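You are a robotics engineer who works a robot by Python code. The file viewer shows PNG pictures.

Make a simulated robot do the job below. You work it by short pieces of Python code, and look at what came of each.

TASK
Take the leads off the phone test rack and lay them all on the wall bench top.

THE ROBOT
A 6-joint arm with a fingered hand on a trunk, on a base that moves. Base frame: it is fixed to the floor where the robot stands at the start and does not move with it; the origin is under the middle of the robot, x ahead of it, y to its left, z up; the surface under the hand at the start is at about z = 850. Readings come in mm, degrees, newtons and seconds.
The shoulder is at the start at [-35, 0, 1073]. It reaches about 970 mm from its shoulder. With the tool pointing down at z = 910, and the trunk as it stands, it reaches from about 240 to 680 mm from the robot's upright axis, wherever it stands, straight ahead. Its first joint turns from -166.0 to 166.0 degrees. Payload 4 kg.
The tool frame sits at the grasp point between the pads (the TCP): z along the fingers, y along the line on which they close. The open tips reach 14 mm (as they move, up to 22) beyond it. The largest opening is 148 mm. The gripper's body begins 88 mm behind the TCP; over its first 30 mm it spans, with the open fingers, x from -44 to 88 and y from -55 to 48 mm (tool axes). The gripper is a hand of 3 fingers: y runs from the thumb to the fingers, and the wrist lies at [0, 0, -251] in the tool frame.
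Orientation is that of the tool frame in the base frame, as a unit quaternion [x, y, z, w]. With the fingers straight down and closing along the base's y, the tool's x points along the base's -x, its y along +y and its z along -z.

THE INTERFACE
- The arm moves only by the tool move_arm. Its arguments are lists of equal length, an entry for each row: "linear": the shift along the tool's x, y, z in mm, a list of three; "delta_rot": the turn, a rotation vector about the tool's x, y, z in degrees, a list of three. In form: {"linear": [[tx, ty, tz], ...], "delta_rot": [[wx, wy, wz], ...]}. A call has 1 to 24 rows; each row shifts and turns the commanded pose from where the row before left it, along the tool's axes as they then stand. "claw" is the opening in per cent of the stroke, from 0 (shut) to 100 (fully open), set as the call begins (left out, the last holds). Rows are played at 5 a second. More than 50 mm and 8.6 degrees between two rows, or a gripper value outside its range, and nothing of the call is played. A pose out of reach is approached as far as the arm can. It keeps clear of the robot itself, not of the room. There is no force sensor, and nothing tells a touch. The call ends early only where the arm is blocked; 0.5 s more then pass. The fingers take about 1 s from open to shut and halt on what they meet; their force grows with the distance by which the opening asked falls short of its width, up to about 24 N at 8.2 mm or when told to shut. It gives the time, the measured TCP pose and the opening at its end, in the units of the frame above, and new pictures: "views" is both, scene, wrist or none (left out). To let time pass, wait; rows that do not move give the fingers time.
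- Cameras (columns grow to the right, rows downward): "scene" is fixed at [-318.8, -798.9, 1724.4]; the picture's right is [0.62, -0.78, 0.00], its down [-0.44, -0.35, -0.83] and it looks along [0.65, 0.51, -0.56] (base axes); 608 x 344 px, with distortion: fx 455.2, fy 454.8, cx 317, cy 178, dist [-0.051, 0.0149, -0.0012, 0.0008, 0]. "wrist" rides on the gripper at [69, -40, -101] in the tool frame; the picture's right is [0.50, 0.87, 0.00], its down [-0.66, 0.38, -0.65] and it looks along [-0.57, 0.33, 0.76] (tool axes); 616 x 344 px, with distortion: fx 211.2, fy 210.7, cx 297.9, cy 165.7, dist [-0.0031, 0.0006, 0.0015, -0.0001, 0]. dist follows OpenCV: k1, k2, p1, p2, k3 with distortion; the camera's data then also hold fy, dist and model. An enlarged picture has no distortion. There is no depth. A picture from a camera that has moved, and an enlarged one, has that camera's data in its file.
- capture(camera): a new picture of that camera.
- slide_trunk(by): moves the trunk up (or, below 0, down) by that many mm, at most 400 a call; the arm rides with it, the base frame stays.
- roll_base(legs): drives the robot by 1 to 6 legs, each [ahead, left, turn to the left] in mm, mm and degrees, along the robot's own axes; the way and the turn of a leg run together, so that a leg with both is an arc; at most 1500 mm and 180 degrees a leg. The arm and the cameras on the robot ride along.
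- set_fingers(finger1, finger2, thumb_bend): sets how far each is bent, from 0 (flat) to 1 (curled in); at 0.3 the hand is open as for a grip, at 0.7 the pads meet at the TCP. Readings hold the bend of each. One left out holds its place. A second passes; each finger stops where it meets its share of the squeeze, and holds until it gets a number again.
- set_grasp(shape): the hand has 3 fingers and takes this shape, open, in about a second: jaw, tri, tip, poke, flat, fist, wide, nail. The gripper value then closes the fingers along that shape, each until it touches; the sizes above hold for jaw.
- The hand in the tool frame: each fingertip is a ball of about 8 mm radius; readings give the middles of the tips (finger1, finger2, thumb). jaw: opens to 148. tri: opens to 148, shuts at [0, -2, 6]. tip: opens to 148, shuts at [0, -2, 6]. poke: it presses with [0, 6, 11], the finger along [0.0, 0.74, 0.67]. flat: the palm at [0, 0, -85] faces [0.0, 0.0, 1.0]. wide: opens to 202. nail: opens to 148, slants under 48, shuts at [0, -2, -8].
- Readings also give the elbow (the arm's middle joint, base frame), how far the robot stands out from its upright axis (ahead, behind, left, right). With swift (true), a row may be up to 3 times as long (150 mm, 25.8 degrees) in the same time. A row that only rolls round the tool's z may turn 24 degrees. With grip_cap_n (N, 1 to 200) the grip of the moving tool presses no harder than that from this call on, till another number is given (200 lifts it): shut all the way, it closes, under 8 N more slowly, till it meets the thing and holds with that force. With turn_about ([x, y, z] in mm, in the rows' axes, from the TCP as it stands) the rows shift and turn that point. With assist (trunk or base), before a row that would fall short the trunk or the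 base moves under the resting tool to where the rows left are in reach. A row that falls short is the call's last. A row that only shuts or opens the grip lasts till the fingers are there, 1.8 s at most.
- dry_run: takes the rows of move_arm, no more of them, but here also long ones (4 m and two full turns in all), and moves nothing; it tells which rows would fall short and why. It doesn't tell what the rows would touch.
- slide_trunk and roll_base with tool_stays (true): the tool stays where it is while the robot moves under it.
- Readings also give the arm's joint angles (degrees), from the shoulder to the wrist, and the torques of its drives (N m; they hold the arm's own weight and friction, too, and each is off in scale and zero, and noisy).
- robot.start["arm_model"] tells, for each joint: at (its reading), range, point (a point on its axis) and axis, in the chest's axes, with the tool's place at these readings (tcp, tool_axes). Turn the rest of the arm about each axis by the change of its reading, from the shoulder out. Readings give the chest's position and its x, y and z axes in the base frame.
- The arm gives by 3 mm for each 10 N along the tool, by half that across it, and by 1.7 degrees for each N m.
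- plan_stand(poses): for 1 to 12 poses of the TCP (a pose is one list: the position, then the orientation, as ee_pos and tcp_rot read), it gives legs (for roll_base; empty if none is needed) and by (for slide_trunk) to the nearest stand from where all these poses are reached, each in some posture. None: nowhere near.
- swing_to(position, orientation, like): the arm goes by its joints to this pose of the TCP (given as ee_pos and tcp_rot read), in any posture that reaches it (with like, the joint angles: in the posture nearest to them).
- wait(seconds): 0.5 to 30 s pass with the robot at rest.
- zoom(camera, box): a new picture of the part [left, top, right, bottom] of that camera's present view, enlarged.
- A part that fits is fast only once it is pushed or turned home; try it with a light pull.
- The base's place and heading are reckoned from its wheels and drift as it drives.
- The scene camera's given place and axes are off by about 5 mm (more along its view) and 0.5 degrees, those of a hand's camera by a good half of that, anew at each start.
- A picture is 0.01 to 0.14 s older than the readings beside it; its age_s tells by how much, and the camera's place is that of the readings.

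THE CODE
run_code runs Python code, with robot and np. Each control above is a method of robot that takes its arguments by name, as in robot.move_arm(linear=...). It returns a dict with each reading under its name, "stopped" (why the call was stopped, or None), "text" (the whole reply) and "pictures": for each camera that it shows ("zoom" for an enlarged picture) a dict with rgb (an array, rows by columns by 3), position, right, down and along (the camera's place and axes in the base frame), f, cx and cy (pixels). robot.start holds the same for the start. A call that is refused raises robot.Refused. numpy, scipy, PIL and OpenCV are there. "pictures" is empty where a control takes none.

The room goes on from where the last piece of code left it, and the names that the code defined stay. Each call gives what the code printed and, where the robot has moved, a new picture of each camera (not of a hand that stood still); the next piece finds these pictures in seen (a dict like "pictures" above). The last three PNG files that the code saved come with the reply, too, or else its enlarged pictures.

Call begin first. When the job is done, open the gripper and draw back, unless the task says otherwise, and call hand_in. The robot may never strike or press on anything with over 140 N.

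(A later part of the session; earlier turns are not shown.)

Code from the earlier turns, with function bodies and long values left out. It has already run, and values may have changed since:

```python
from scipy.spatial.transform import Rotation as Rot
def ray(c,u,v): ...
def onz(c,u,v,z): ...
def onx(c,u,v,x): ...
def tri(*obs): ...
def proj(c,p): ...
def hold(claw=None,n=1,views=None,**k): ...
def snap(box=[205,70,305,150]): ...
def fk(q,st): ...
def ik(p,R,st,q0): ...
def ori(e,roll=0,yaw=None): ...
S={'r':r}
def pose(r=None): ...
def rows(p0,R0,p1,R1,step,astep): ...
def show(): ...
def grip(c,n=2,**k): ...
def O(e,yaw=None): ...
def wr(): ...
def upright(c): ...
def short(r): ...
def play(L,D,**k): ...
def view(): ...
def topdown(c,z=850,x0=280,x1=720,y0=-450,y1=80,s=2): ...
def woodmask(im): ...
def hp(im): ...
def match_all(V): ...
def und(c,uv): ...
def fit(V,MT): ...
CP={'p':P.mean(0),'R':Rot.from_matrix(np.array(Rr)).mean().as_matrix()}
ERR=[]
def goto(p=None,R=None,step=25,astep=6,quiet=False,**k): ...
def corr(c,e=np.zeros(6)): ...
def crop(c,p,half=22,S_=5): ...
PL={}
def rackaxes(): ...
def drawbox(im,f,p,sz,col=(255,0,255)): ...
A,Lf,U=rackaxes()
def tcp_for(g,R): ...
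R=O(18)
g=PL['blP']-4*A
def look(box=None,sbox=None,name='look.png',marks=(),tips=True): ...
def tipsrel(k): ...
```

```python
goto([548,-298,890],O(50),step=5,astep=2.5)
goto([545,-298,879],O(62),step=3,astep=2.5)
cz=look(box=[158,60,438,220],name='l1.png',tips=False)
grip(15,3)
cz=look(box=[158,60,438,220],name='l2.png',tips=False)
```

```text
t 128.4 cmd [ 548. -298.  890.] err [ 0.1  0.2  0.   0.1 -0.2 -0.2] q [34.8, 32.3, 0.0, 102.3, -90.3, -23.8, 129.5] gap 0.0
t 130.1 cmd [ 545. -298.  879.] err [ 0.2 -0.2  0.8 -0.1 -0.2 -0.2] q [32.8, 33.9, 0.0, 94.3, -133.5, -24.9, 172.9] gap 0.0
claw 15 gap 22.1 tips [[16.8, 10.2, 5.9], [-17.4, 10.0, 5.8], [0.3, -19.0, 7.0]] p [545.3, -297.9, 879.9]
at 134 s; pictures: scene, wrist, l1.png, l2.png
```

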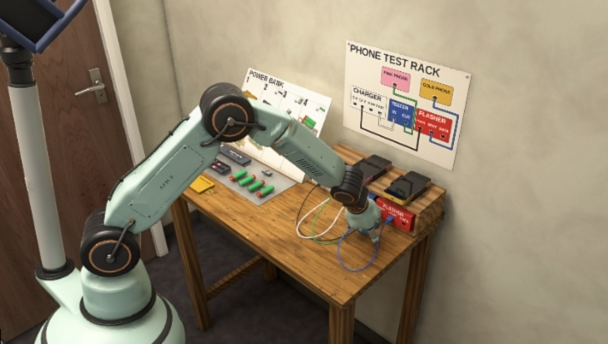

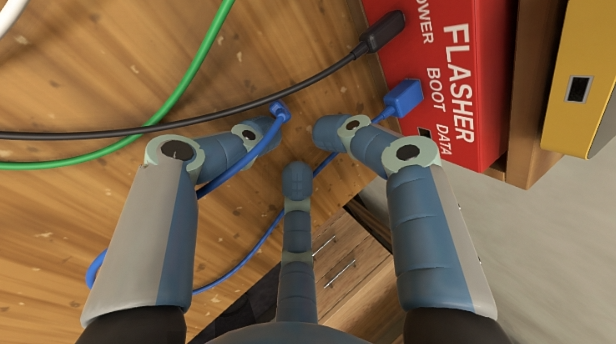

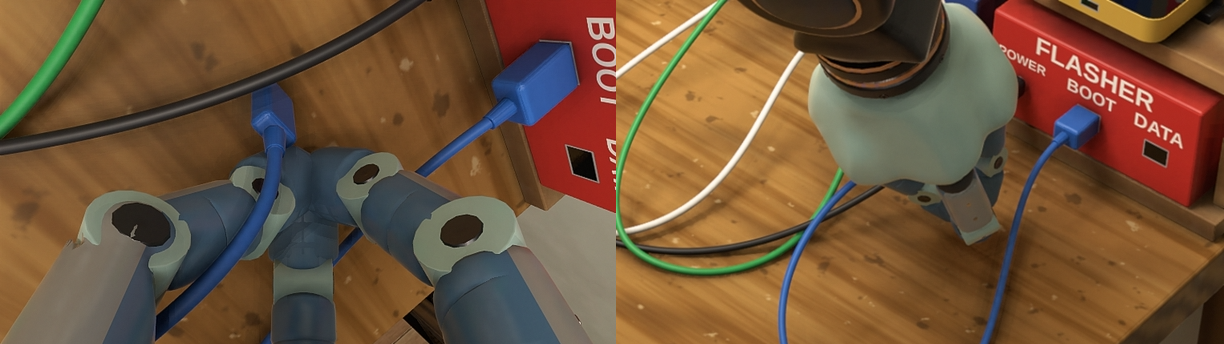

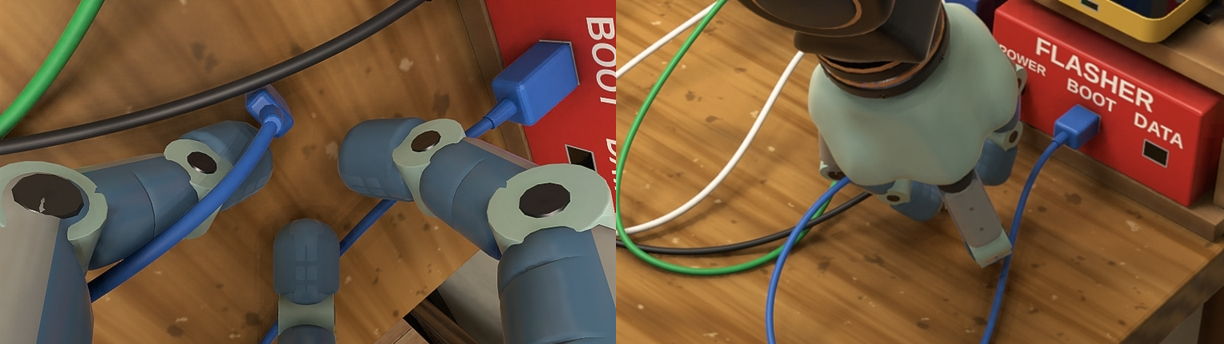

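```python
goto([540,-292,884],O(58),step=3,astep=2.5)
grip(35,3)
cz=look(box=[118,40,478,240],name='l1.png',tips=False)
goto([534,-282,890],O(56),step=3,astep=2.5)
cz=look(box=[118,40,478,240],name='l2.png',tips=False)
```

```text
t 134.9 cmd [ 540. -292.  884.] err [ 0.4 -1.2  0.6 -0.1 -0.2 -0.2] q [33.3, 32.1, 0.0, 98.8, -119.2, -22.7, 158.5] gap 22.1
claw 35 gap 51.8 tips [[29.5, 17.0, 5.3], [-29.4, 17.6, 5.8], [-0.3, -34.1, 5.8]] p [540.4, -293.3, 884.5]
t 138.2 cmd [ 534. -282.  890.] err [ 0.7 -1.6  0.7 -0.1 -0.3 -0.2] q [33.2, 30.2, 0.0, 102.7, -108.8, -21.5, 148.4] gap 51.8
at 139 s; pictures: scene, wrist, l1.png, l2.png
```

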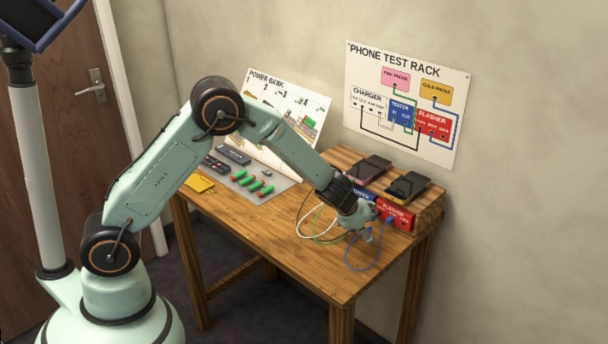

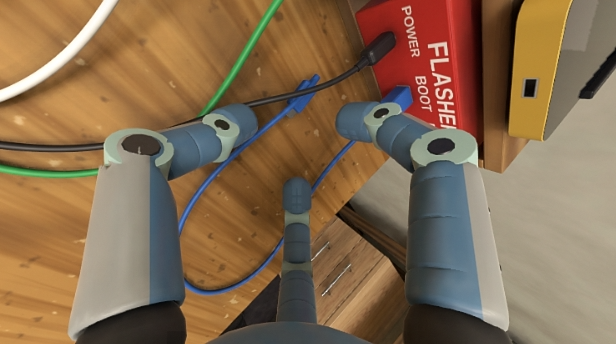

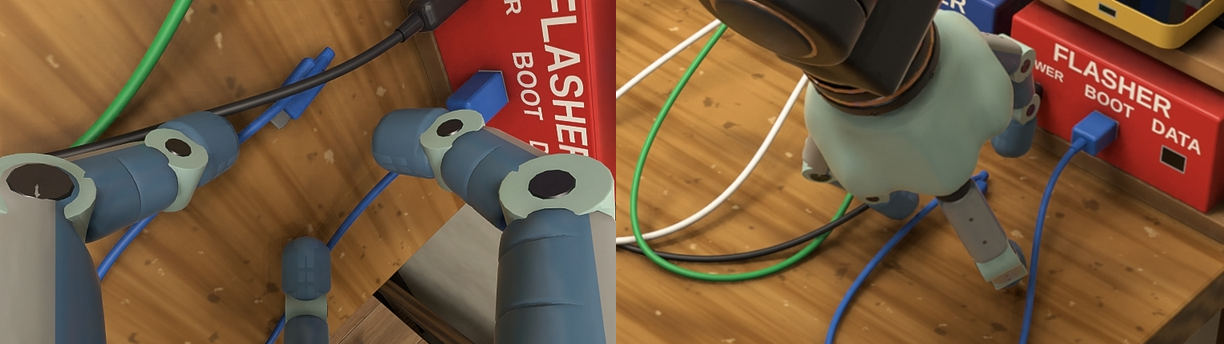

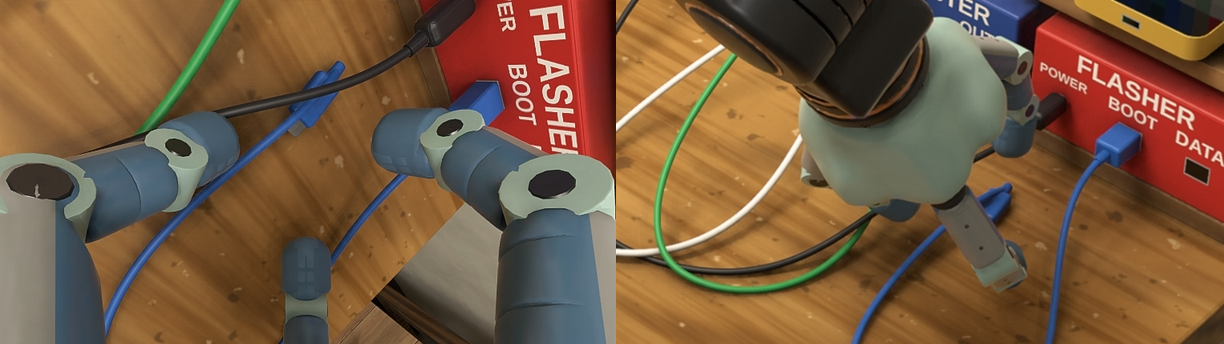

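```python
goto([530,-290,925],O(48),step=8,astep=2.5)
c=corr(wr());u,v=proj(c,[565,-285,856])
z=robot.zoom(camera='wrist',box=[int(u-55),int(v-31),int(u+55),int(v+31)])
u,v=proj(robot.start['pictures']['scene'],[565,-285,856])
z=robot.zoom(camera='scene',box=[int(u-50),int(v-28),int(u+50),int(v+28)])
```

```text
t 140.0 cmd [ 530. -290.  925.] err [ 0.2 -0.9  0.4 -0.2 -0.3 -0.2] q [35.9, 26.5, 0.0, 107.6, -87.4, -25.1, 126.2] gap 51.9
at 140 s; pictures: scene, wrist, 193_zoom.png, 194_zoom.png
```

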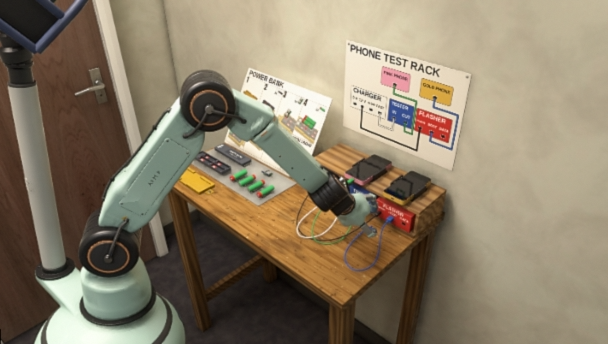

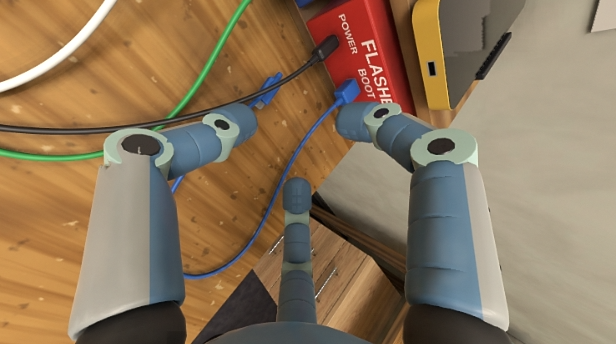

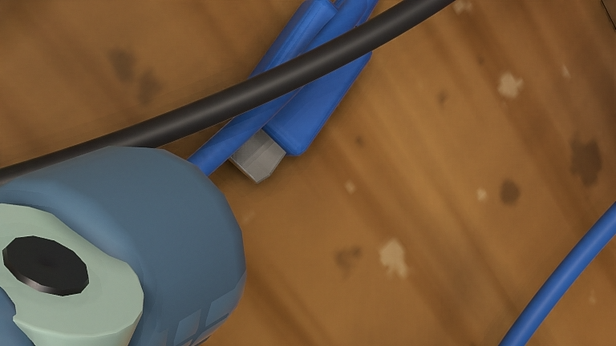

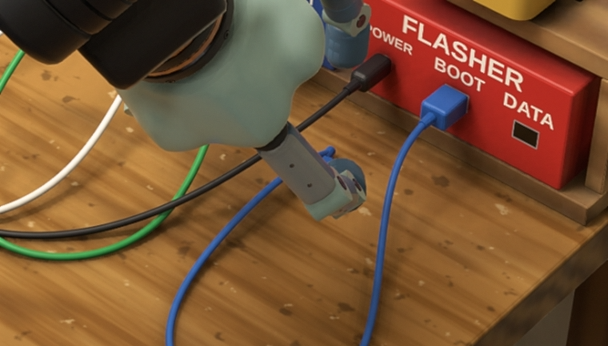

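```python
cam=dict(position=np.array([69,-40,-101.]),right=np.array([.5,.866,0]),down=np.array([-.655,.378,-.654]),along=np.array([-.567,.327,.756]),f=211.2,fy=210.7,cx=297.9,cy=165.7)
cam=corr(cam)
rad=np.array([.866,.5,0]);lat=np.array([.5,-.866,0])
for nm,uv,w,px in [('PIP20',(415,150),11,33),('DIP20',(358,121),9.5,18),('PIP35',(439,146),11,34),('DIP35',(381,112),9.5,18),('PIP10',(396,153),11,30),('PIPgrip',(390,157),11,28),('PIP0',(371,166),11,24),('PIP100',(480,144),11,40),('DIP100',(460,85),9.5,25)]:
    o,d=ray(cam,*uv);t=(w-o@lat)/(d@lat);p=o+t*d;dep=(p-o)@cam['along']
    print(nm,'radial %.1f z %.1f depth %.0f'%(p@rad,p[2],dep),'ring r~%.1f'%(px*dep/211/np.hypot(1,(uv[0]-298)/211)))
```

```text
PIP20 radial 51.7 z -42.3 depth 68 ring r~9.4
DIP20 radial 39.2 z -9.5 depth 98 ring r~8.1
PIP35 radial 57.8 z -44.5 depth 65 ring r~8.7
DIP35 radial 49.6 z -10.8 depth 94 ring r~7.4
PIP10 radial 46.3 z -40.4 depth 72 ring r~9.2
PIPgrip radial 44.0 z -41.1 depth 72 ring r~8.7
PIP0 radial 37.2 z -41.9 depth 73 ring r~7.9
PIP100 radial 66.0 z -49.3 depth 58 ring r~8.4
DIP100 radial 77.8 z -17.0 depth 80 ring r~7.5
at 140 s; pictures: none, as the robot has not moved
```

```python
c=corr(wr());print(onz(c,278,76,856),onz(c,257,108,855))
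grip(20)
def approach(k,e=17,s0=-7,off=5,back=30,up=22):
    R=O(e);g=PL[k]+s0*A-off*U;T=tcp_for(g,R)
    goto(T-back*A+(up+20)*U,R,step=12,astep=4)
    goto(T-back*A+up*U,R,step=8)
    return T,R
T,R=approach('blB')
cz=look(box=[158,60,438,220],marks=['blB','bkP'],name='l1.png',tips=False)
goto(T-16*A+3*U,step=4)
cz=look(box=[158,60,438,220],marks=['blB','bkP'],name='l2.png',tips=False);tipsrel('blB')
```

```text
[ 589.7 -271.6  856. ] [ 556.9 -277.5  855. ]
claw 20 gap 31.5 tips [[17.4, 10.1, 5.1], [-17.2, 10.2, 4.8], [-0.5, -21.7, 4.6]] p [530.2, -290.9, 925.4]
t 143.4 cmd [ 576.3 -313.   926.9] err [ 2.4 -1.8  1.  -0.3 -0.1 -0.1] q [38.2, 39.5, 0.0, 108.5, -42.0, -57.5, 81.4] gap 31.4
t 144.2 cmd [ 576.3 -313.   906.9] err [-0.3 -0.8  0.9 -0.1 -0.1 -0.1] q [38.0, 42.0, 0.0, 108.0, -40.9, -58.9, 79.7] gap 31.4
t 146.3 cmd [ 590.3 -313.9  887.9] err [ 0.6 -0.1  0.8 -0.2 -0.1 -0.2] q [36.7, 45.5, 0.0, 104.5, -39.6, -58.4, 79.2] gap 31.4
tips rel plug (along,left,up): [[-16.4, -0.0, 19.6], [-26.3, -19.3, -12.1], [-25.5, 19.5, -12.0]]
at 147 s; pictures: scene, wrist, l1.png, l2.png
```

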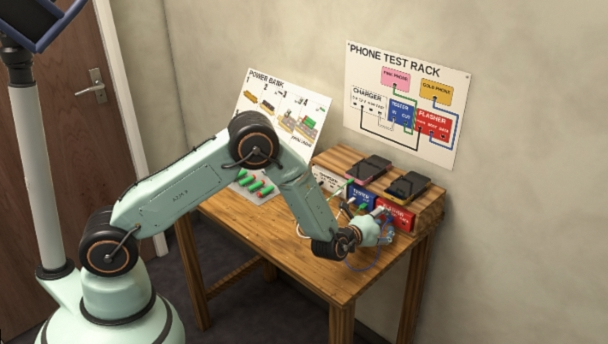

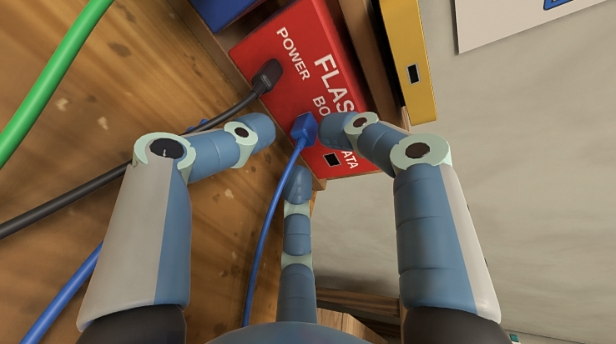

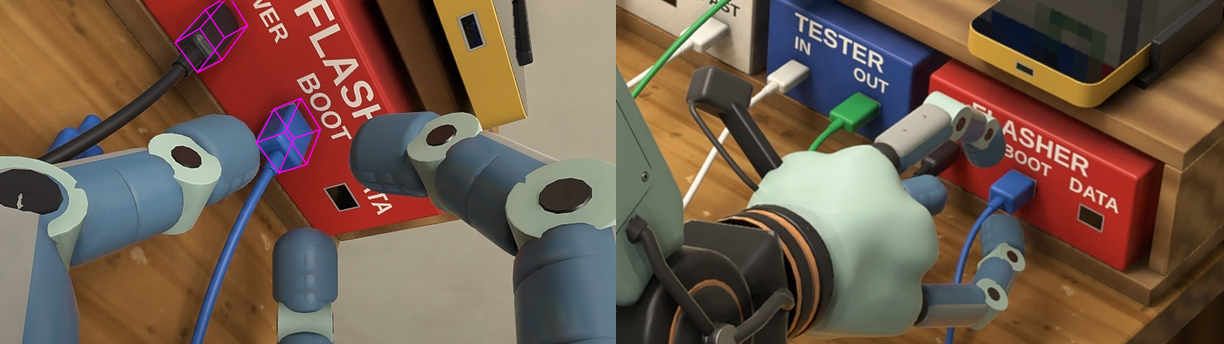

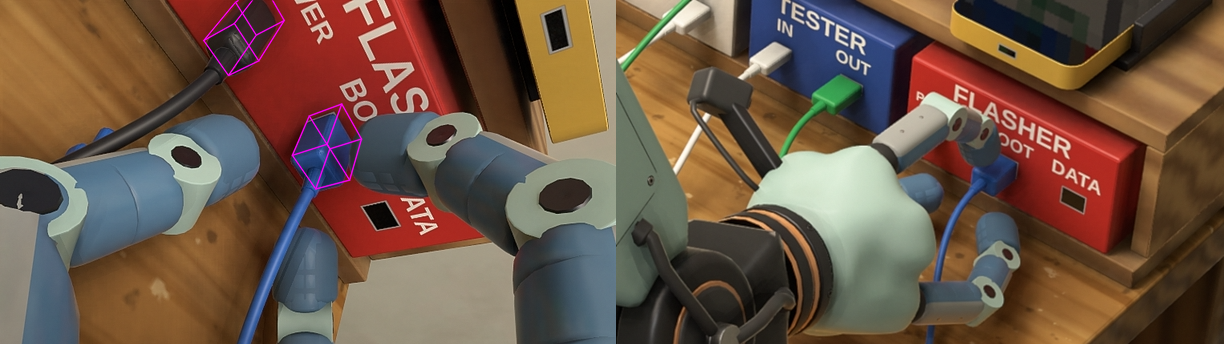

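```python
PL['blB'][2]=887.0
T=tcp_for(PL['blB']-7*A-4.5*U,R)
goto(T-8*A,step=3)
goto(T,step=3);tipsrel('blB')
cz=look(marks=['blB'],name='l1.png',tips=False)
grip(0,5,grip_cap_n=6);tipsrel('blB')
cz=look(marks=['blB'],name='l2.png',tips=False)
```

```text
t 147.9 cmd [ 598.3 -314.4  884.3] err [ 0.4 -0.8  0.7 -0.2 -0.1 -0. ] q [36.2, 46.3, 0.0, 102.8, -39.4, -57.7, 79.6] gap 29.8
t 148.8 cmd [ 606.3 -314.9  884.3] err [ 1.  -0.5  0.7 -0.2 -0.1 -0. ] q [35.7, 46.8, 0.0, 101.4, -39.3, -56.8, 80.0] gap 30.1
tips rel plug (along,left,up): [[0.2, -0.5, 17.0], [-9.7, -19.8, -14.7], [-9.0, 19.0, -14.3]]
claw 0 gap 12.2 tips [[13.2, 6.7, 5.8], [-13.1, 7.2, 5.3], [-0.5, -12.2, 5.3]] p [607.0, -315.8, 885.3]
tips rel plug (along,left,up): [[-2.1, -0.1, 10.8], [-9.2, -13.7, -10.6], [-8.7, 9.4, -9.5]]
at 152 s; pictures: scene, wrist, l1.png, l2.png
```

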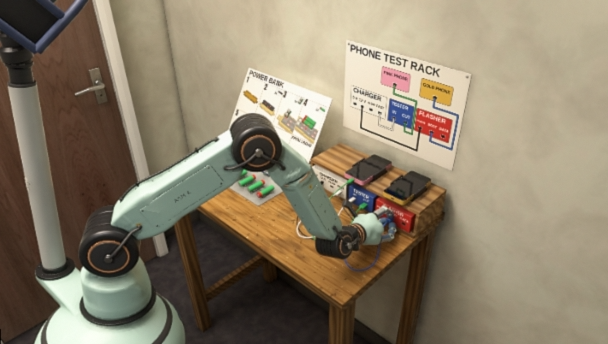

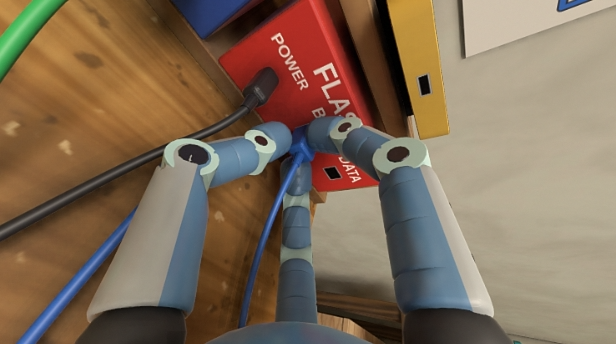

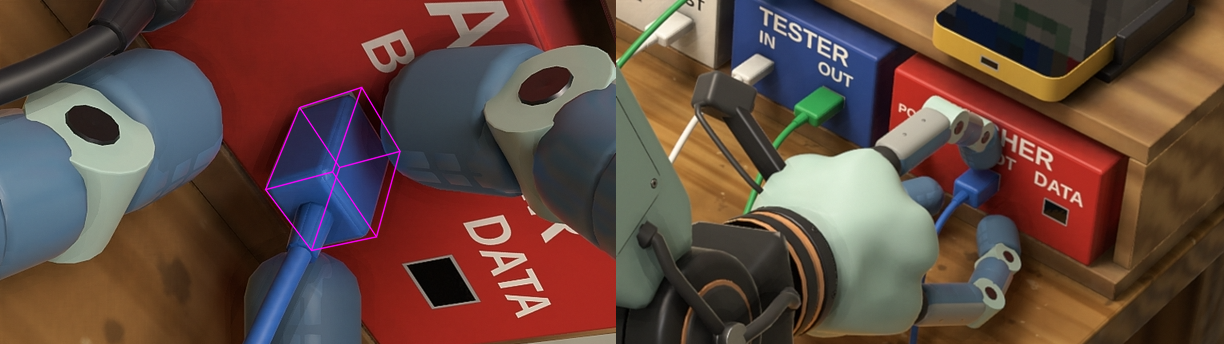

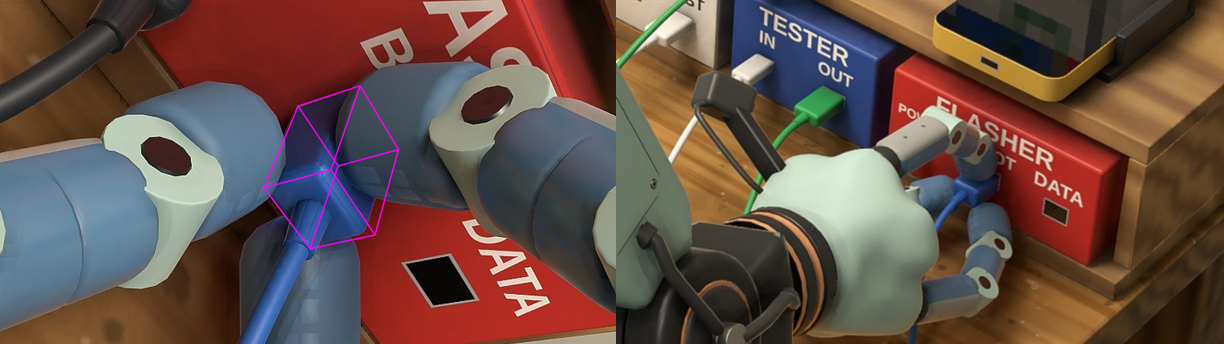

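```python
grip(0,2,grip_cap_n=10)
goto(CP['p']-7*A,step=1.5);tipsrel('blB')
cz=look(marks=['blB'],name='l1.png',tips=False)
goto(CP['p']-7*A,step=1.5);tipsrel('blB')
cz=look(marks=['blB'],name='l2.png',tips=False)
```

```text
claw 0 gap 12.0 tips [[13.2, 6.7, 5.8], [-13.1, 7.2, 5.3], [-0.5, -12.2, 5.3]] p [607.1, -315.7, 885.2]
t 153.9 cmd [ 599.3 -314.4  884.3] err [ 5.5 -0.2  0.2 -0.1 -0.2  0.1] q [36.1, 46.6, 0.0, 102.1, -39.4, -57.5, 79.9] gap 11.0
tips rel plug (along,left,up): [[-4.1, 1.1, 10.9], [-10.3, -11.5, -11.4], [-11.1, 9.9, -9.0]]
t 155.8 cmd [ 592.3 -314.   884.3] err [ 1.1  0.5  0.5 -0.3 -0.1 -0.1] q [36.6, 46.2, 0.0, 103.9, -39.4, -58.4, 79.1] gap 10.5
tips rel plug (along,left,up): [[-16.8, 1.5, 7.6], [-23.9, -6.5, -10.0], [-24.0, 7.3, -6.2]]
at 156 s; pictures: scene, wrist, l1.png, l2.png
```

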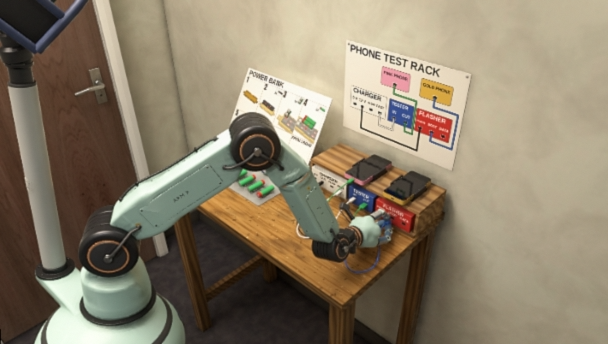

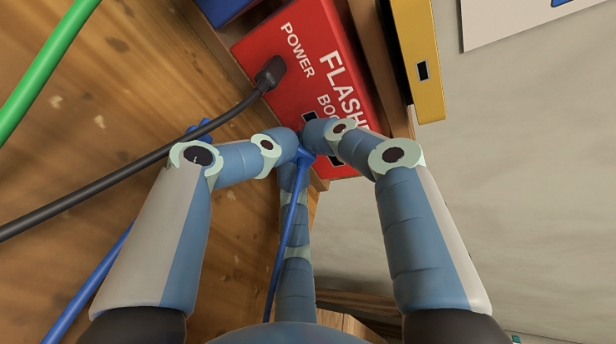

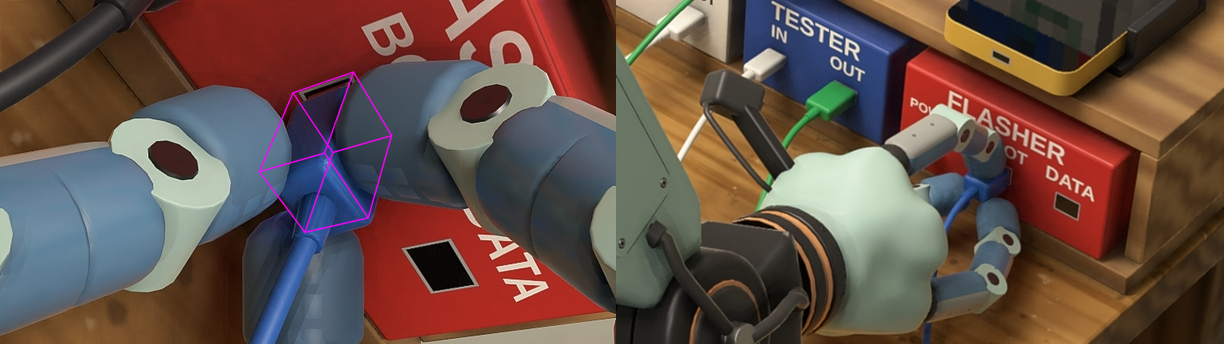

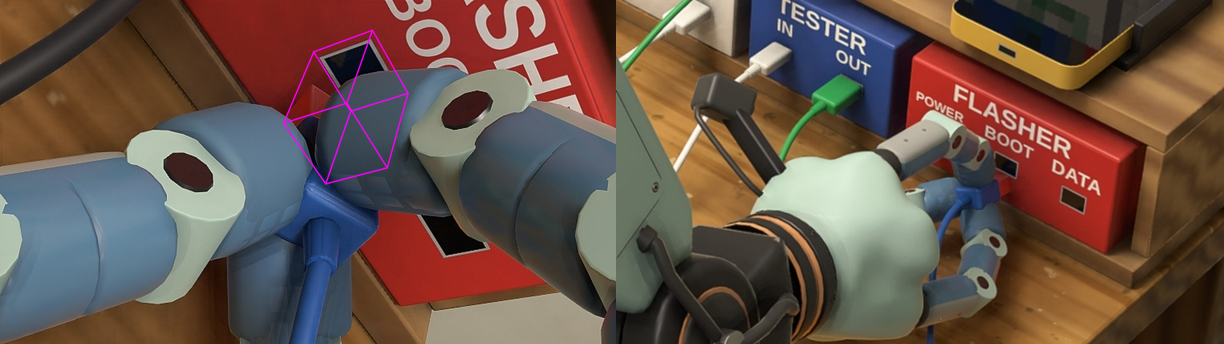

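```python
goto([578,-318,886],O(25),step=4,astep=2)
goto([568,-322,877],O(38),step=3,astep=2)
cz=look(box=[158,60,438,220],name='l1.png',tips=False);print(S['r']['fingertips'])
```

```text
t 157.5 cmd [ 578. -318.  886.] err [ 0.1  0.2 -0.2 -0.2 -0.2 -0. ] q [37.6, 41.7, 0.0, 105.3, -45.6, -49.2, 84.2] gap 10.5
t 159.4 cmd [ 568. -322.  877.] err [ 2.4 -0.2  0.6  0.  -0.   0. ] q [37.1, 38.5, 0.0, 101.7, -62.4, -33.8, 100.8] gap 10.5
[[10.8, 5.2, 5.6], [-9.5, 2.6, 4.0], [-0.4, -7.6, 3.0]]
at 160 s; pictures: scene, wrist, l1.png
```

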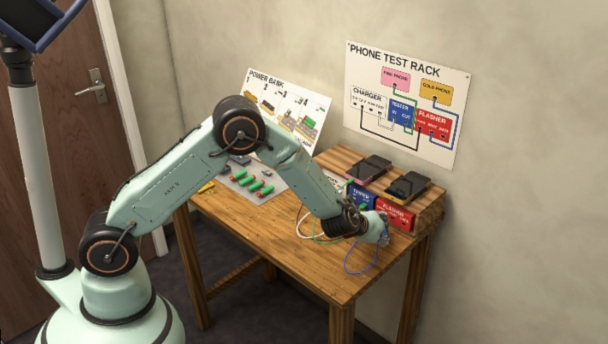

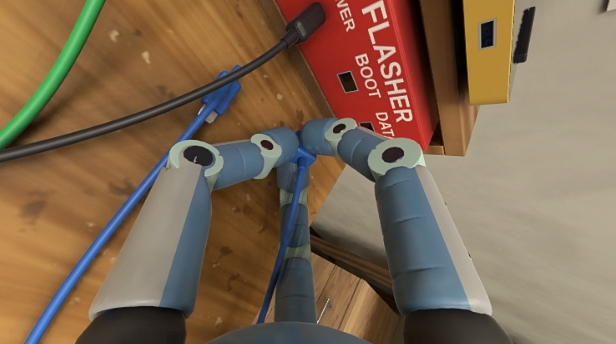

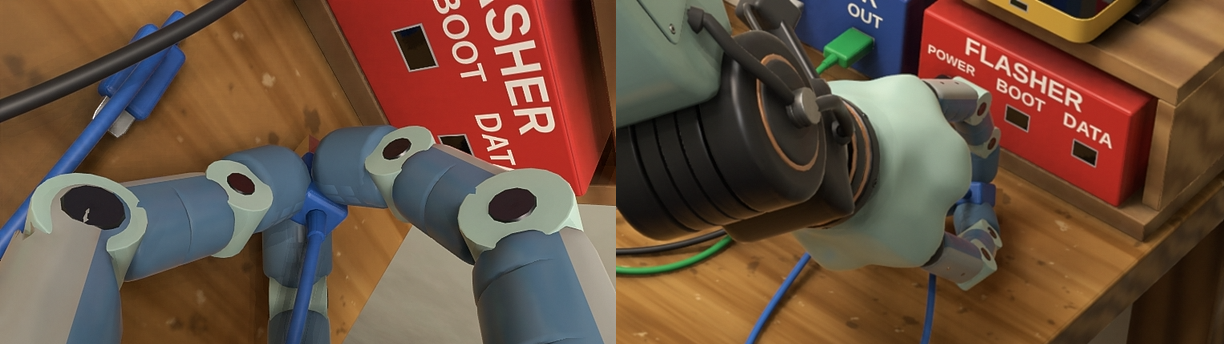

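```python
goto([568,-322,876],O(40),step=3,astep=2)
grip(12,3);cz=look(box=[158,60,438,220],name='l1.png',tips=False)
goto([567,-322,879],step=3)
grip(24,3);cz=look(box=[158,60,438,220],name='l2.png',tips=False)
```

```text
t 160.4 cmd [ 568. -322.  876.] err [ 2.4  0.5  0.4  0.  -0.1 -0.1] q [37.0, 38.2, 0.0, 100.8, -66.4, -31.8, 104.9] gap 10.5
claw 12 gap 17.9 tips [[15.8, 8.4, 5.7], [-14.5, 9.2, 5.2], [-0.2, -17.8, 6.2]] p [570.4, -321.5, 876.6]
t 163.0 cmd [ 567. -322.  879.] err [ 1.   0.3 -0.3  0.  -0.1 -0.1] q [37.1, 37.7, 0.0, 101.2, -66.7, -31.9, 105.0] gap 17.9
claw 24 gap 35.0 tips [[21.7, 13.0, 6.2], [-22.4, 12.7, 5.5], [-0.3, -26.4, 6.0]] p [568.1, -321.8, 878.6]
at 165 s; pictures: scene, wrist, l1.png, l2.png
```

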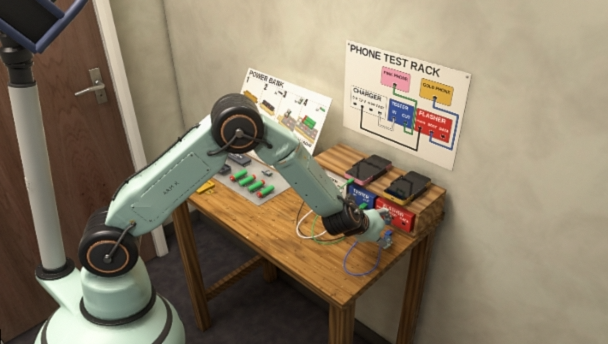

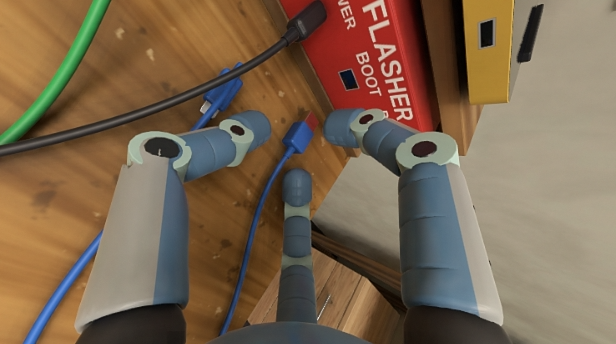

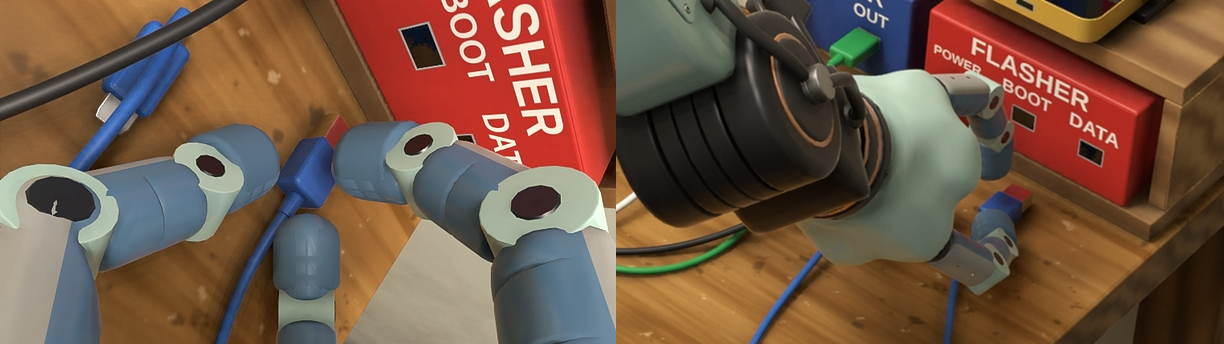

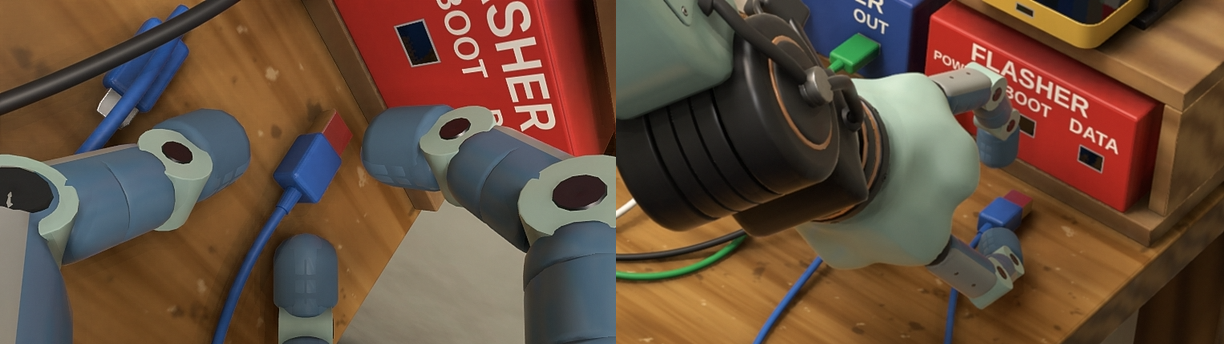

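```python
goto([555,-320,930],step=10)
goto([500,-200,1000],O(42),step=20,astep=3)
grip(60)
goto([440,-130,960],O(50),step=20,astep=3)
c=corr(wr())
for p in ([440,-165,856],[500,-238,856],[455,-105,856]):
    u,v=proj(c,p);print(u,v)
    z=robot.zoom(camera='wrist',box=[int(u-70),int(v-40),int(u+70),int(v+40)])
```

```text
t 166.6 cmd [ 555. -320.  930.] err [ 2.1 -0.6 -1.1  0.  -0.1 -0.1] q [38.3, 31.0, 0.0, 103.6, -74.6, -31.2, 113.4] gap 35.0
t 168.6 cmd [ 500. -200. 1000.] err [ 1.4  1.3  0.9 -0.1 -0.3 -0.2] q [29.6, 9.7, 0.0, 123.6, -70.1, -23.5, 114.4] gap 35.0
claw 60 gap 88.5 tips [[45.5, 26.4, 5.4], [-45.0, 25.5, 5.6], [-0.1, -52.6, 5.9]] p [501.6, -199.0, 1000.6]
t 171.4 cmd [ 440. -130.  960.] err [ 1.9  0.7  0.3 -0.3 -0.2 -0.1] q [21.7, 4.6, 0.0, 135.2, -60.2, -16.2, 107.5] gap 88.6
258.5084736218985 158.51935217270207
324.3479117069382 159.57495137099065
227.12597898776244 105.30600855829789
at 171 s; pictures: scene, wrist, 250_zoom.png, 251_zoom.png, 252_zoom.png
```

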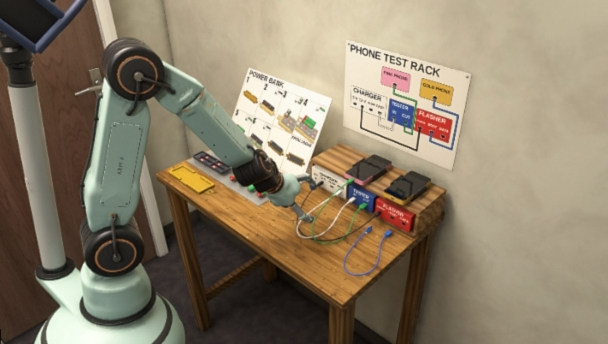

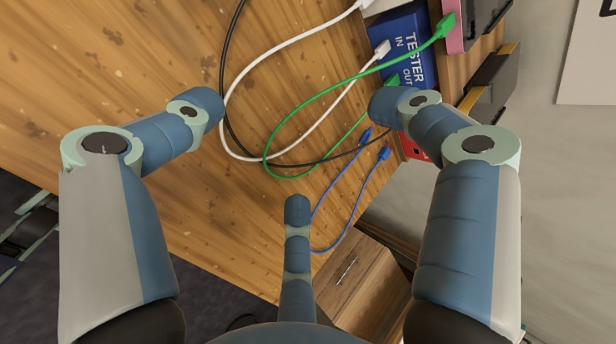

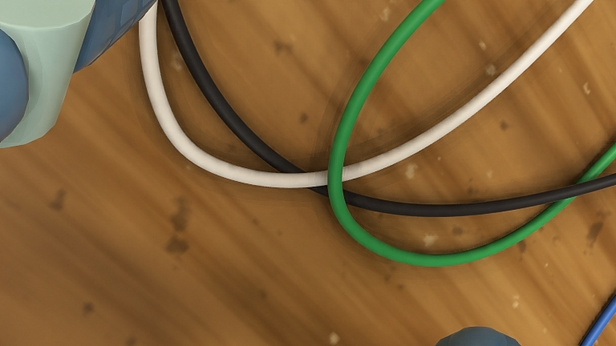

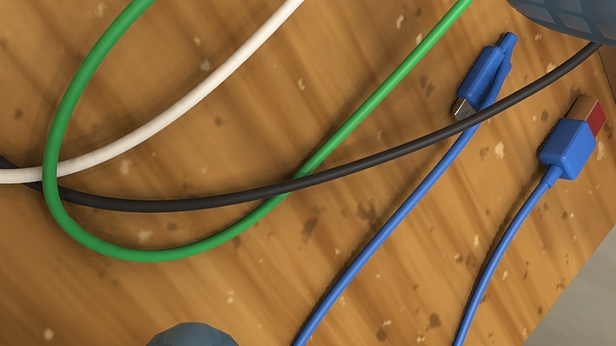

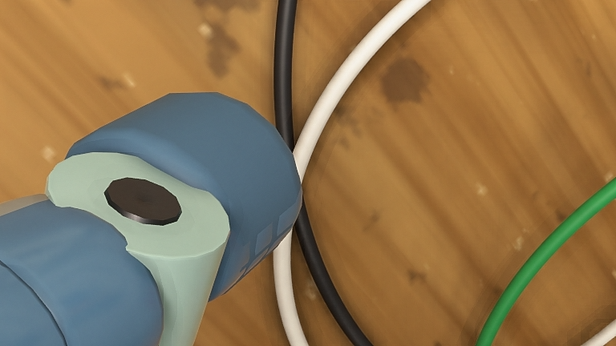

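```python
goto([520,-160,1010],O(35),step=20,astep=4)
grip(20)
T,R=approach('grP',e=9,s0=-5.5,off=5.5)
goto(T-16*A+3*U,step=5)
cz=look(marks=['grP'],name='l1.png',tips=False);tipsrel('grP')
```

```text
t 172.8 cmd [ 520. -160. 1010.] err [ 0.4 -0.6 -1.   0.  -0.3  0.1] q [24.1, 9.4, 0.0, 127.4, -44.8, -27.4, 92.8] gap 88.6
claw 20 gap 30.1 tips [[17.6, 11.2, 4.5], [-18.6, 11.0, 4.9], [0.0, -21.9, 5.7]] p [520.6, -160.9, 1008.8]
t 176.5 cmd [ 587.7 -162.5  991. ] err [ 1.8  0.3  0.4  0.  -0.  -0. ] q [21.2, 28.6, 0.0, 123.9, -19.8, -64.5, 69.6] gap 30.1
t 177.3 cmd [ 587.7 -162.5  971. ] err [ 2.   0.1  0.5  0.  -0.  -0. ] q [21.1, 31.6, 0.0, 123.3, -19.3, -66.9, 68.7] gap 30.1
t 178.7 cmd [ 601.7 -163.3  952. ] err [ 2.  -1.9  0.6  0.   0.   0.1] q [20.4, 35.1, 0.0, 120.2, -18.5, -67.1, 68.2] gap 30.1
tips rel plug (along,left,up): [[-15.8, -2.2, 21.5], [-21.2, -20.6, -13.1], [-21.0, 18.8, -12.9]]
at 179 s; pictures: scene, wrist, l1.png
```

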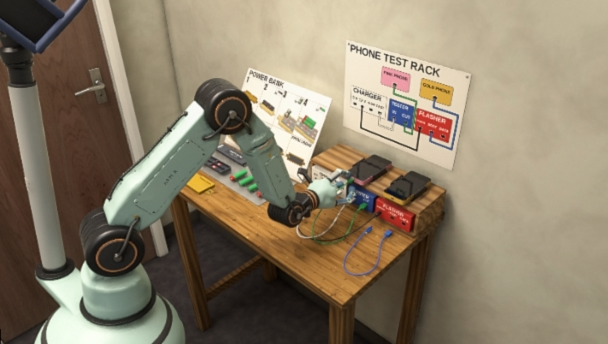

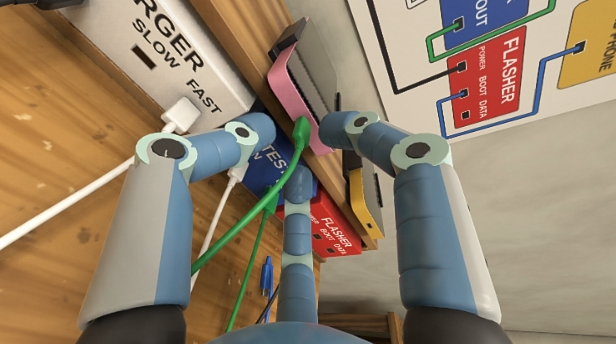

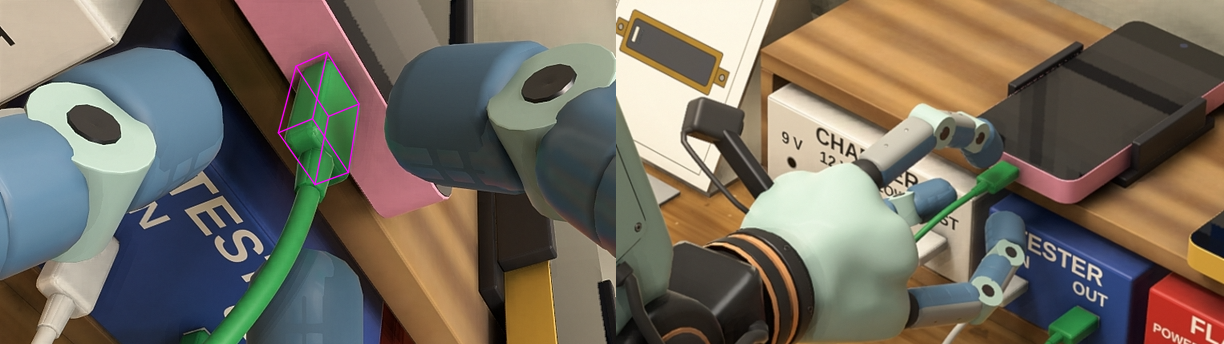

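```python
def resync(n=4):
    e=np.mean(ERR[-n:],0);CP['p']=CP['p']+e[:3];CP['R']=Rot.from_rotvec(np.radians(e[3:])).as_matrix()@CP['R'];print('resync',e)
resync(3)
goto(T-7*A,R,step=3)
goto(T,R,step=3);tipsrel('grP')
cz=look(marks=['grP'],name='l1.png',tips=False)
grip(0,5,grip_cap_n=5);tipsrel('grP')
cz=look(marks=['grP'],name='l2.png',tips=False)
```

```text
resync [ 1.9 -0.5  0.5  0.  -0.   0. ]
t 180.2 cmd [ 610.7 -163.9  949. ] err [0.  1.4 0.2 0.  0.  0.1] q [19.9, 36.1, 0.0, 118.6, -18.1, -66.5, 68.2] gap 30.1
t 181.1 cmd [ 617.7 -164.3  949. ] err [-0.3  1.5  1.1  0.1 -0.   0.1] q [19.8, 36.5, 0.0, 117.3, -18.0, -65.7, 68.5] gap 30.1
tips rel plug (along,left,up): [[-2.2, 1.0, 18.9], [-7.6, -17.4, -15.8], [-7.4, 22.0, -15.5]]
claw 0 gap 6.6 tips [[12.7, 6.9, 6.2], [-8.3, 4.0, 4.8], [-0.4, -9.4, 4.5]] p [617.4, -162.7, 950.1]
tips rel plug (along,left,up): [[-3.4, 1.9, 9.9], [-7.8, -6.0, -9.3], [-8.2, 9.5, -9.1]]
at 184 s; pictures: scene, wrist, l1.png, l2.png
```

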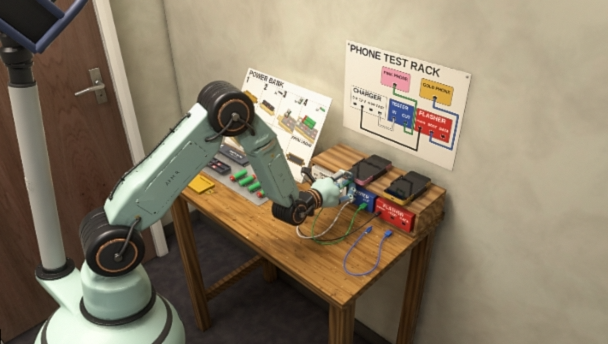

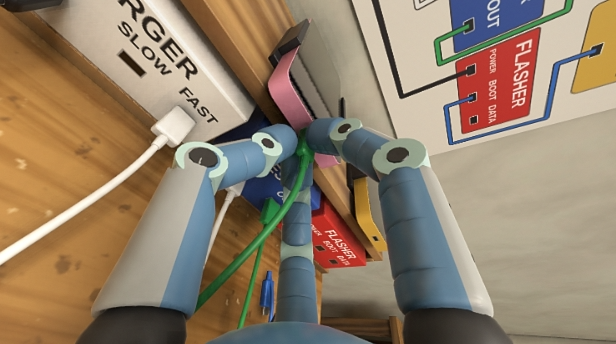

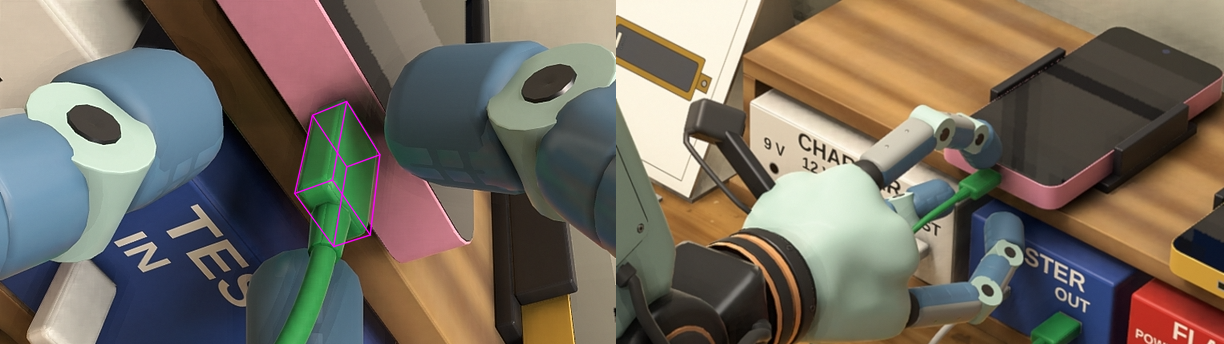

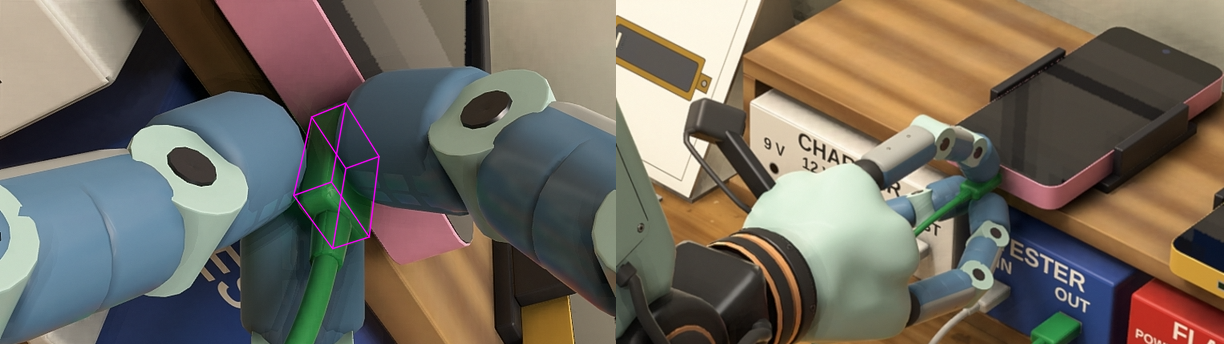

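```python
grip(0,2,grip_cap_n=8)
goto(CP['p']-7*A,step=1.5);tipsrel('grP')
cz=look(marks=['grP'],name='l1.png',tips=False)
goto(CP['p']-9*A,step=1.5);tipsrel('grP')
cz=look(marks=['grP'],name='l2.png',tips=False)
```

```text
claw 0 gap 5.9 tips [[12.0, 6.6, 5.6], [-8.1, 5.4, 5.1], [0.5, -7.6, 4.7]] p [617.5, -162.7, 950.1]
t 186.2 cmd [ 610.7 -163.9  949. ] err [ 3.1 -0.1 -1.  -0.1 -0.   0. ] q [20.0, 36.3, 0.0, 118.1, -18.2, -66.3, 68.4] gap 6.3
tips rel plug (along,left,up): [[-6.9, -0.1, 7.9], [-10.9, -7.2, -10.6], [-11.2, 6.9, -9.6]]
t 188.4 cmd [ 601.7 -163.3  949. ] err [-0.1  1.  -0.2 -0.  -0.   0.1] q [20.4, 35.5, 0.0, 120.2, -18.4, -67.7, 68.1] gap 3.5
tips rel plug (along,left,up): [[-20.6, 2.3, 3.6], [-23.7, -4.2, -11.2], [-24.4, 4.5, -6.8]]
at 189 s; pictures: scene, wrist, l1.png, l2.png
```

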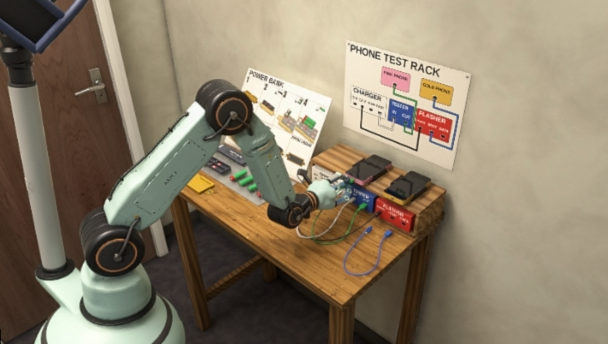

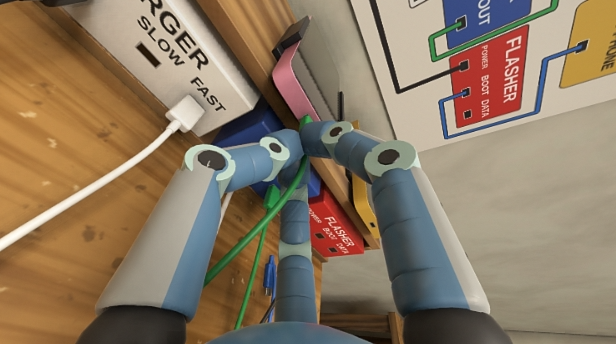

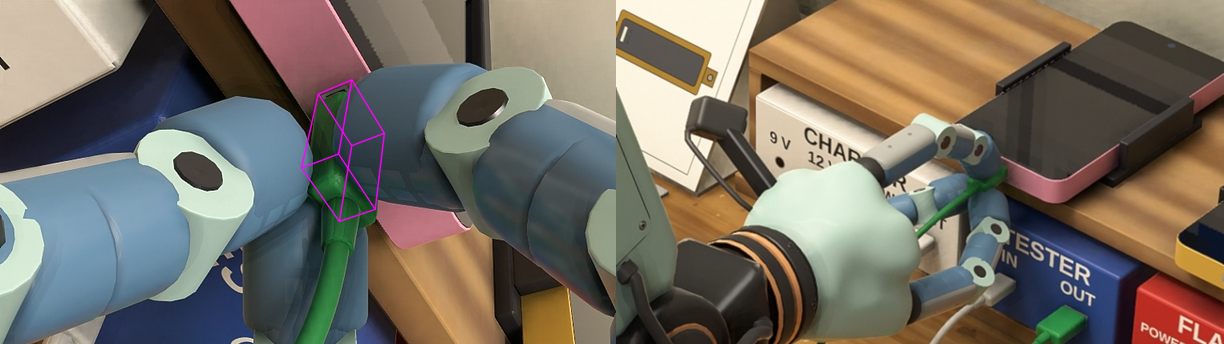

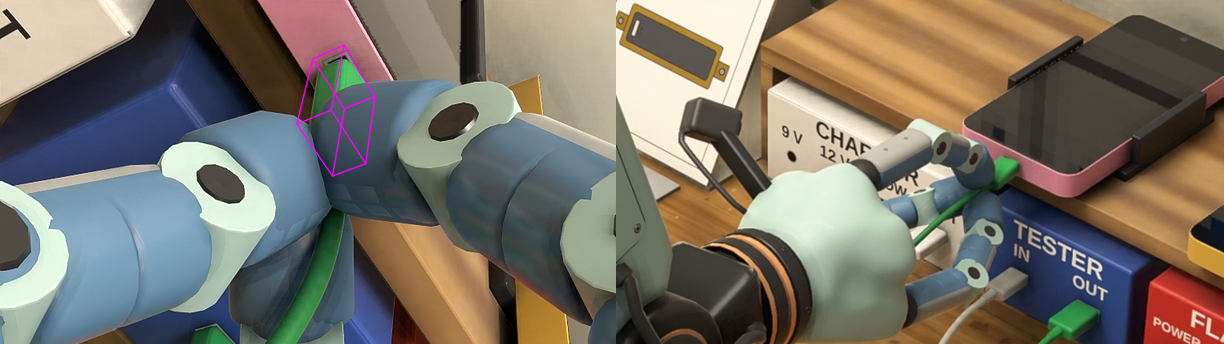

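```python
grip(20,3)
goto(T-5*A,R,step=3);tipsrel('grP')
cz=look(marks=['grP'],name='l1.png',tips=False)
```

```text
claw 20 gap 28.8 tips [[19.6, 11.7, 6.2], [-19.5, 12.3, 6.1], [-1.4, -22.5, 6.2]] p [601.0, -162.4, 948.3]
t 191.6 cmd [ 612.7 -164.   949. ] err [-0.9  0.1 -0.5 -0.  -0.   0.1] q [20.0, 36.2, 0.0, 118.3, -18.1, -66.3, 68.3] gap 28.8
tips rel plug (along,left,up): [[-7.6, -0.3, 16.5], [-12.9, -20.4, -16.6], [-13.2, 18.8, -18.3]]
at 192 s; pictures: scene, wrist, l1.png
```

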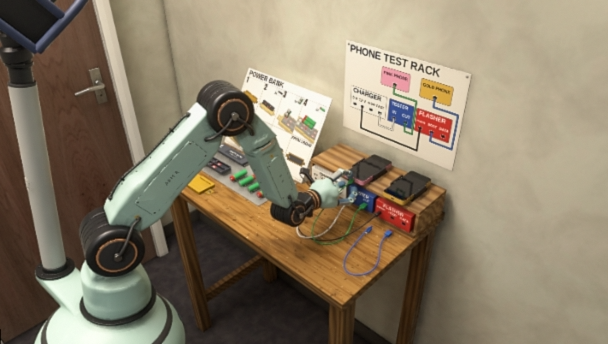

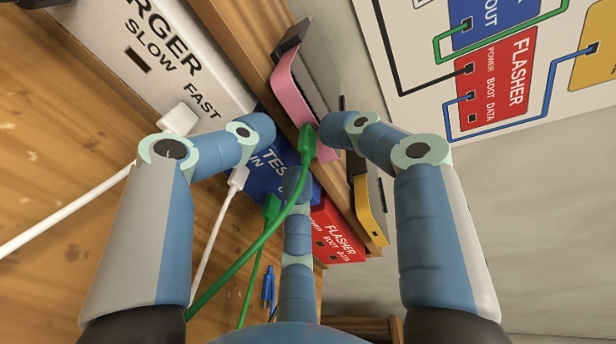

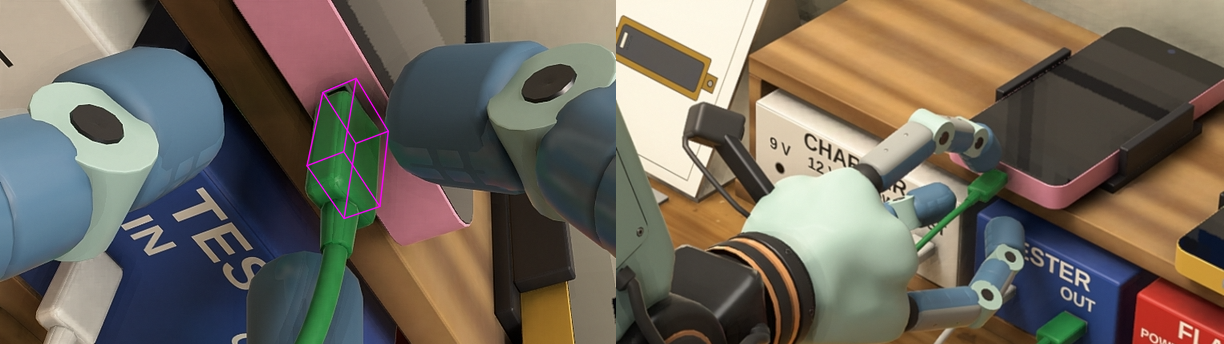

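```python
goto(T-1.5*A+0.5*U,R,step=3)
grip(0,5,grip_cap_n=5);grip(0,2,grip_cap_n=12);tipsrel('grP')
cz=look(marks=['grP'],name='l1.png',tips=False)
goto(CP['p']-9*A,step=1.5);tipsrel('grP')
cz=look(marks=['grP'],name='l2.png',tips=False)
```

```text
t 192.6 cmd [ 616.2 -164.2  949.5] err [-0.6  0.2  0.1 -0.  -0.   0.1] q [19.9, 36.3, 0.0, 117.8, -18.1, -65.9, 68.5] gap 28.8
claw 0 gap 4.6 tips [[12.1, 7.1, 5.7], [-8.5, 4.5, 5.1], [-0.6, -7.7, 5.9]] p [615.7, -163.8, 949.6]
claw 0 gap 5.1 tips [[11.4, 6.1, 5.8], [-7.9, 4.0, 5.1], [0.2, -7.2, 4.8]] p [616.1, -163.6, 949.6]
tips rel plug (along,left,up): [[-5.3, 1.0, 7.9], [-8.7, -6.8, -9.5], [-8.8, 6.9, -8.0]]
t 198.2 cmd [ 607.2 -163.6  949.5] err [ 3.1  1.1  1.3  0.2 -0.1  0.2] q [20.1, 35.9, 0.0, 118.8, -18.3, -66.7, 68.4] gap 4.1
tips rel plug (along,left,up): [[-11.6, 2.4, 7.9], [-14.4, -7.5, -7.3], [-14.1, 6.8, -6.3]]
at 199 s; pictures: scene, wrist, l1.png, l2.png
```

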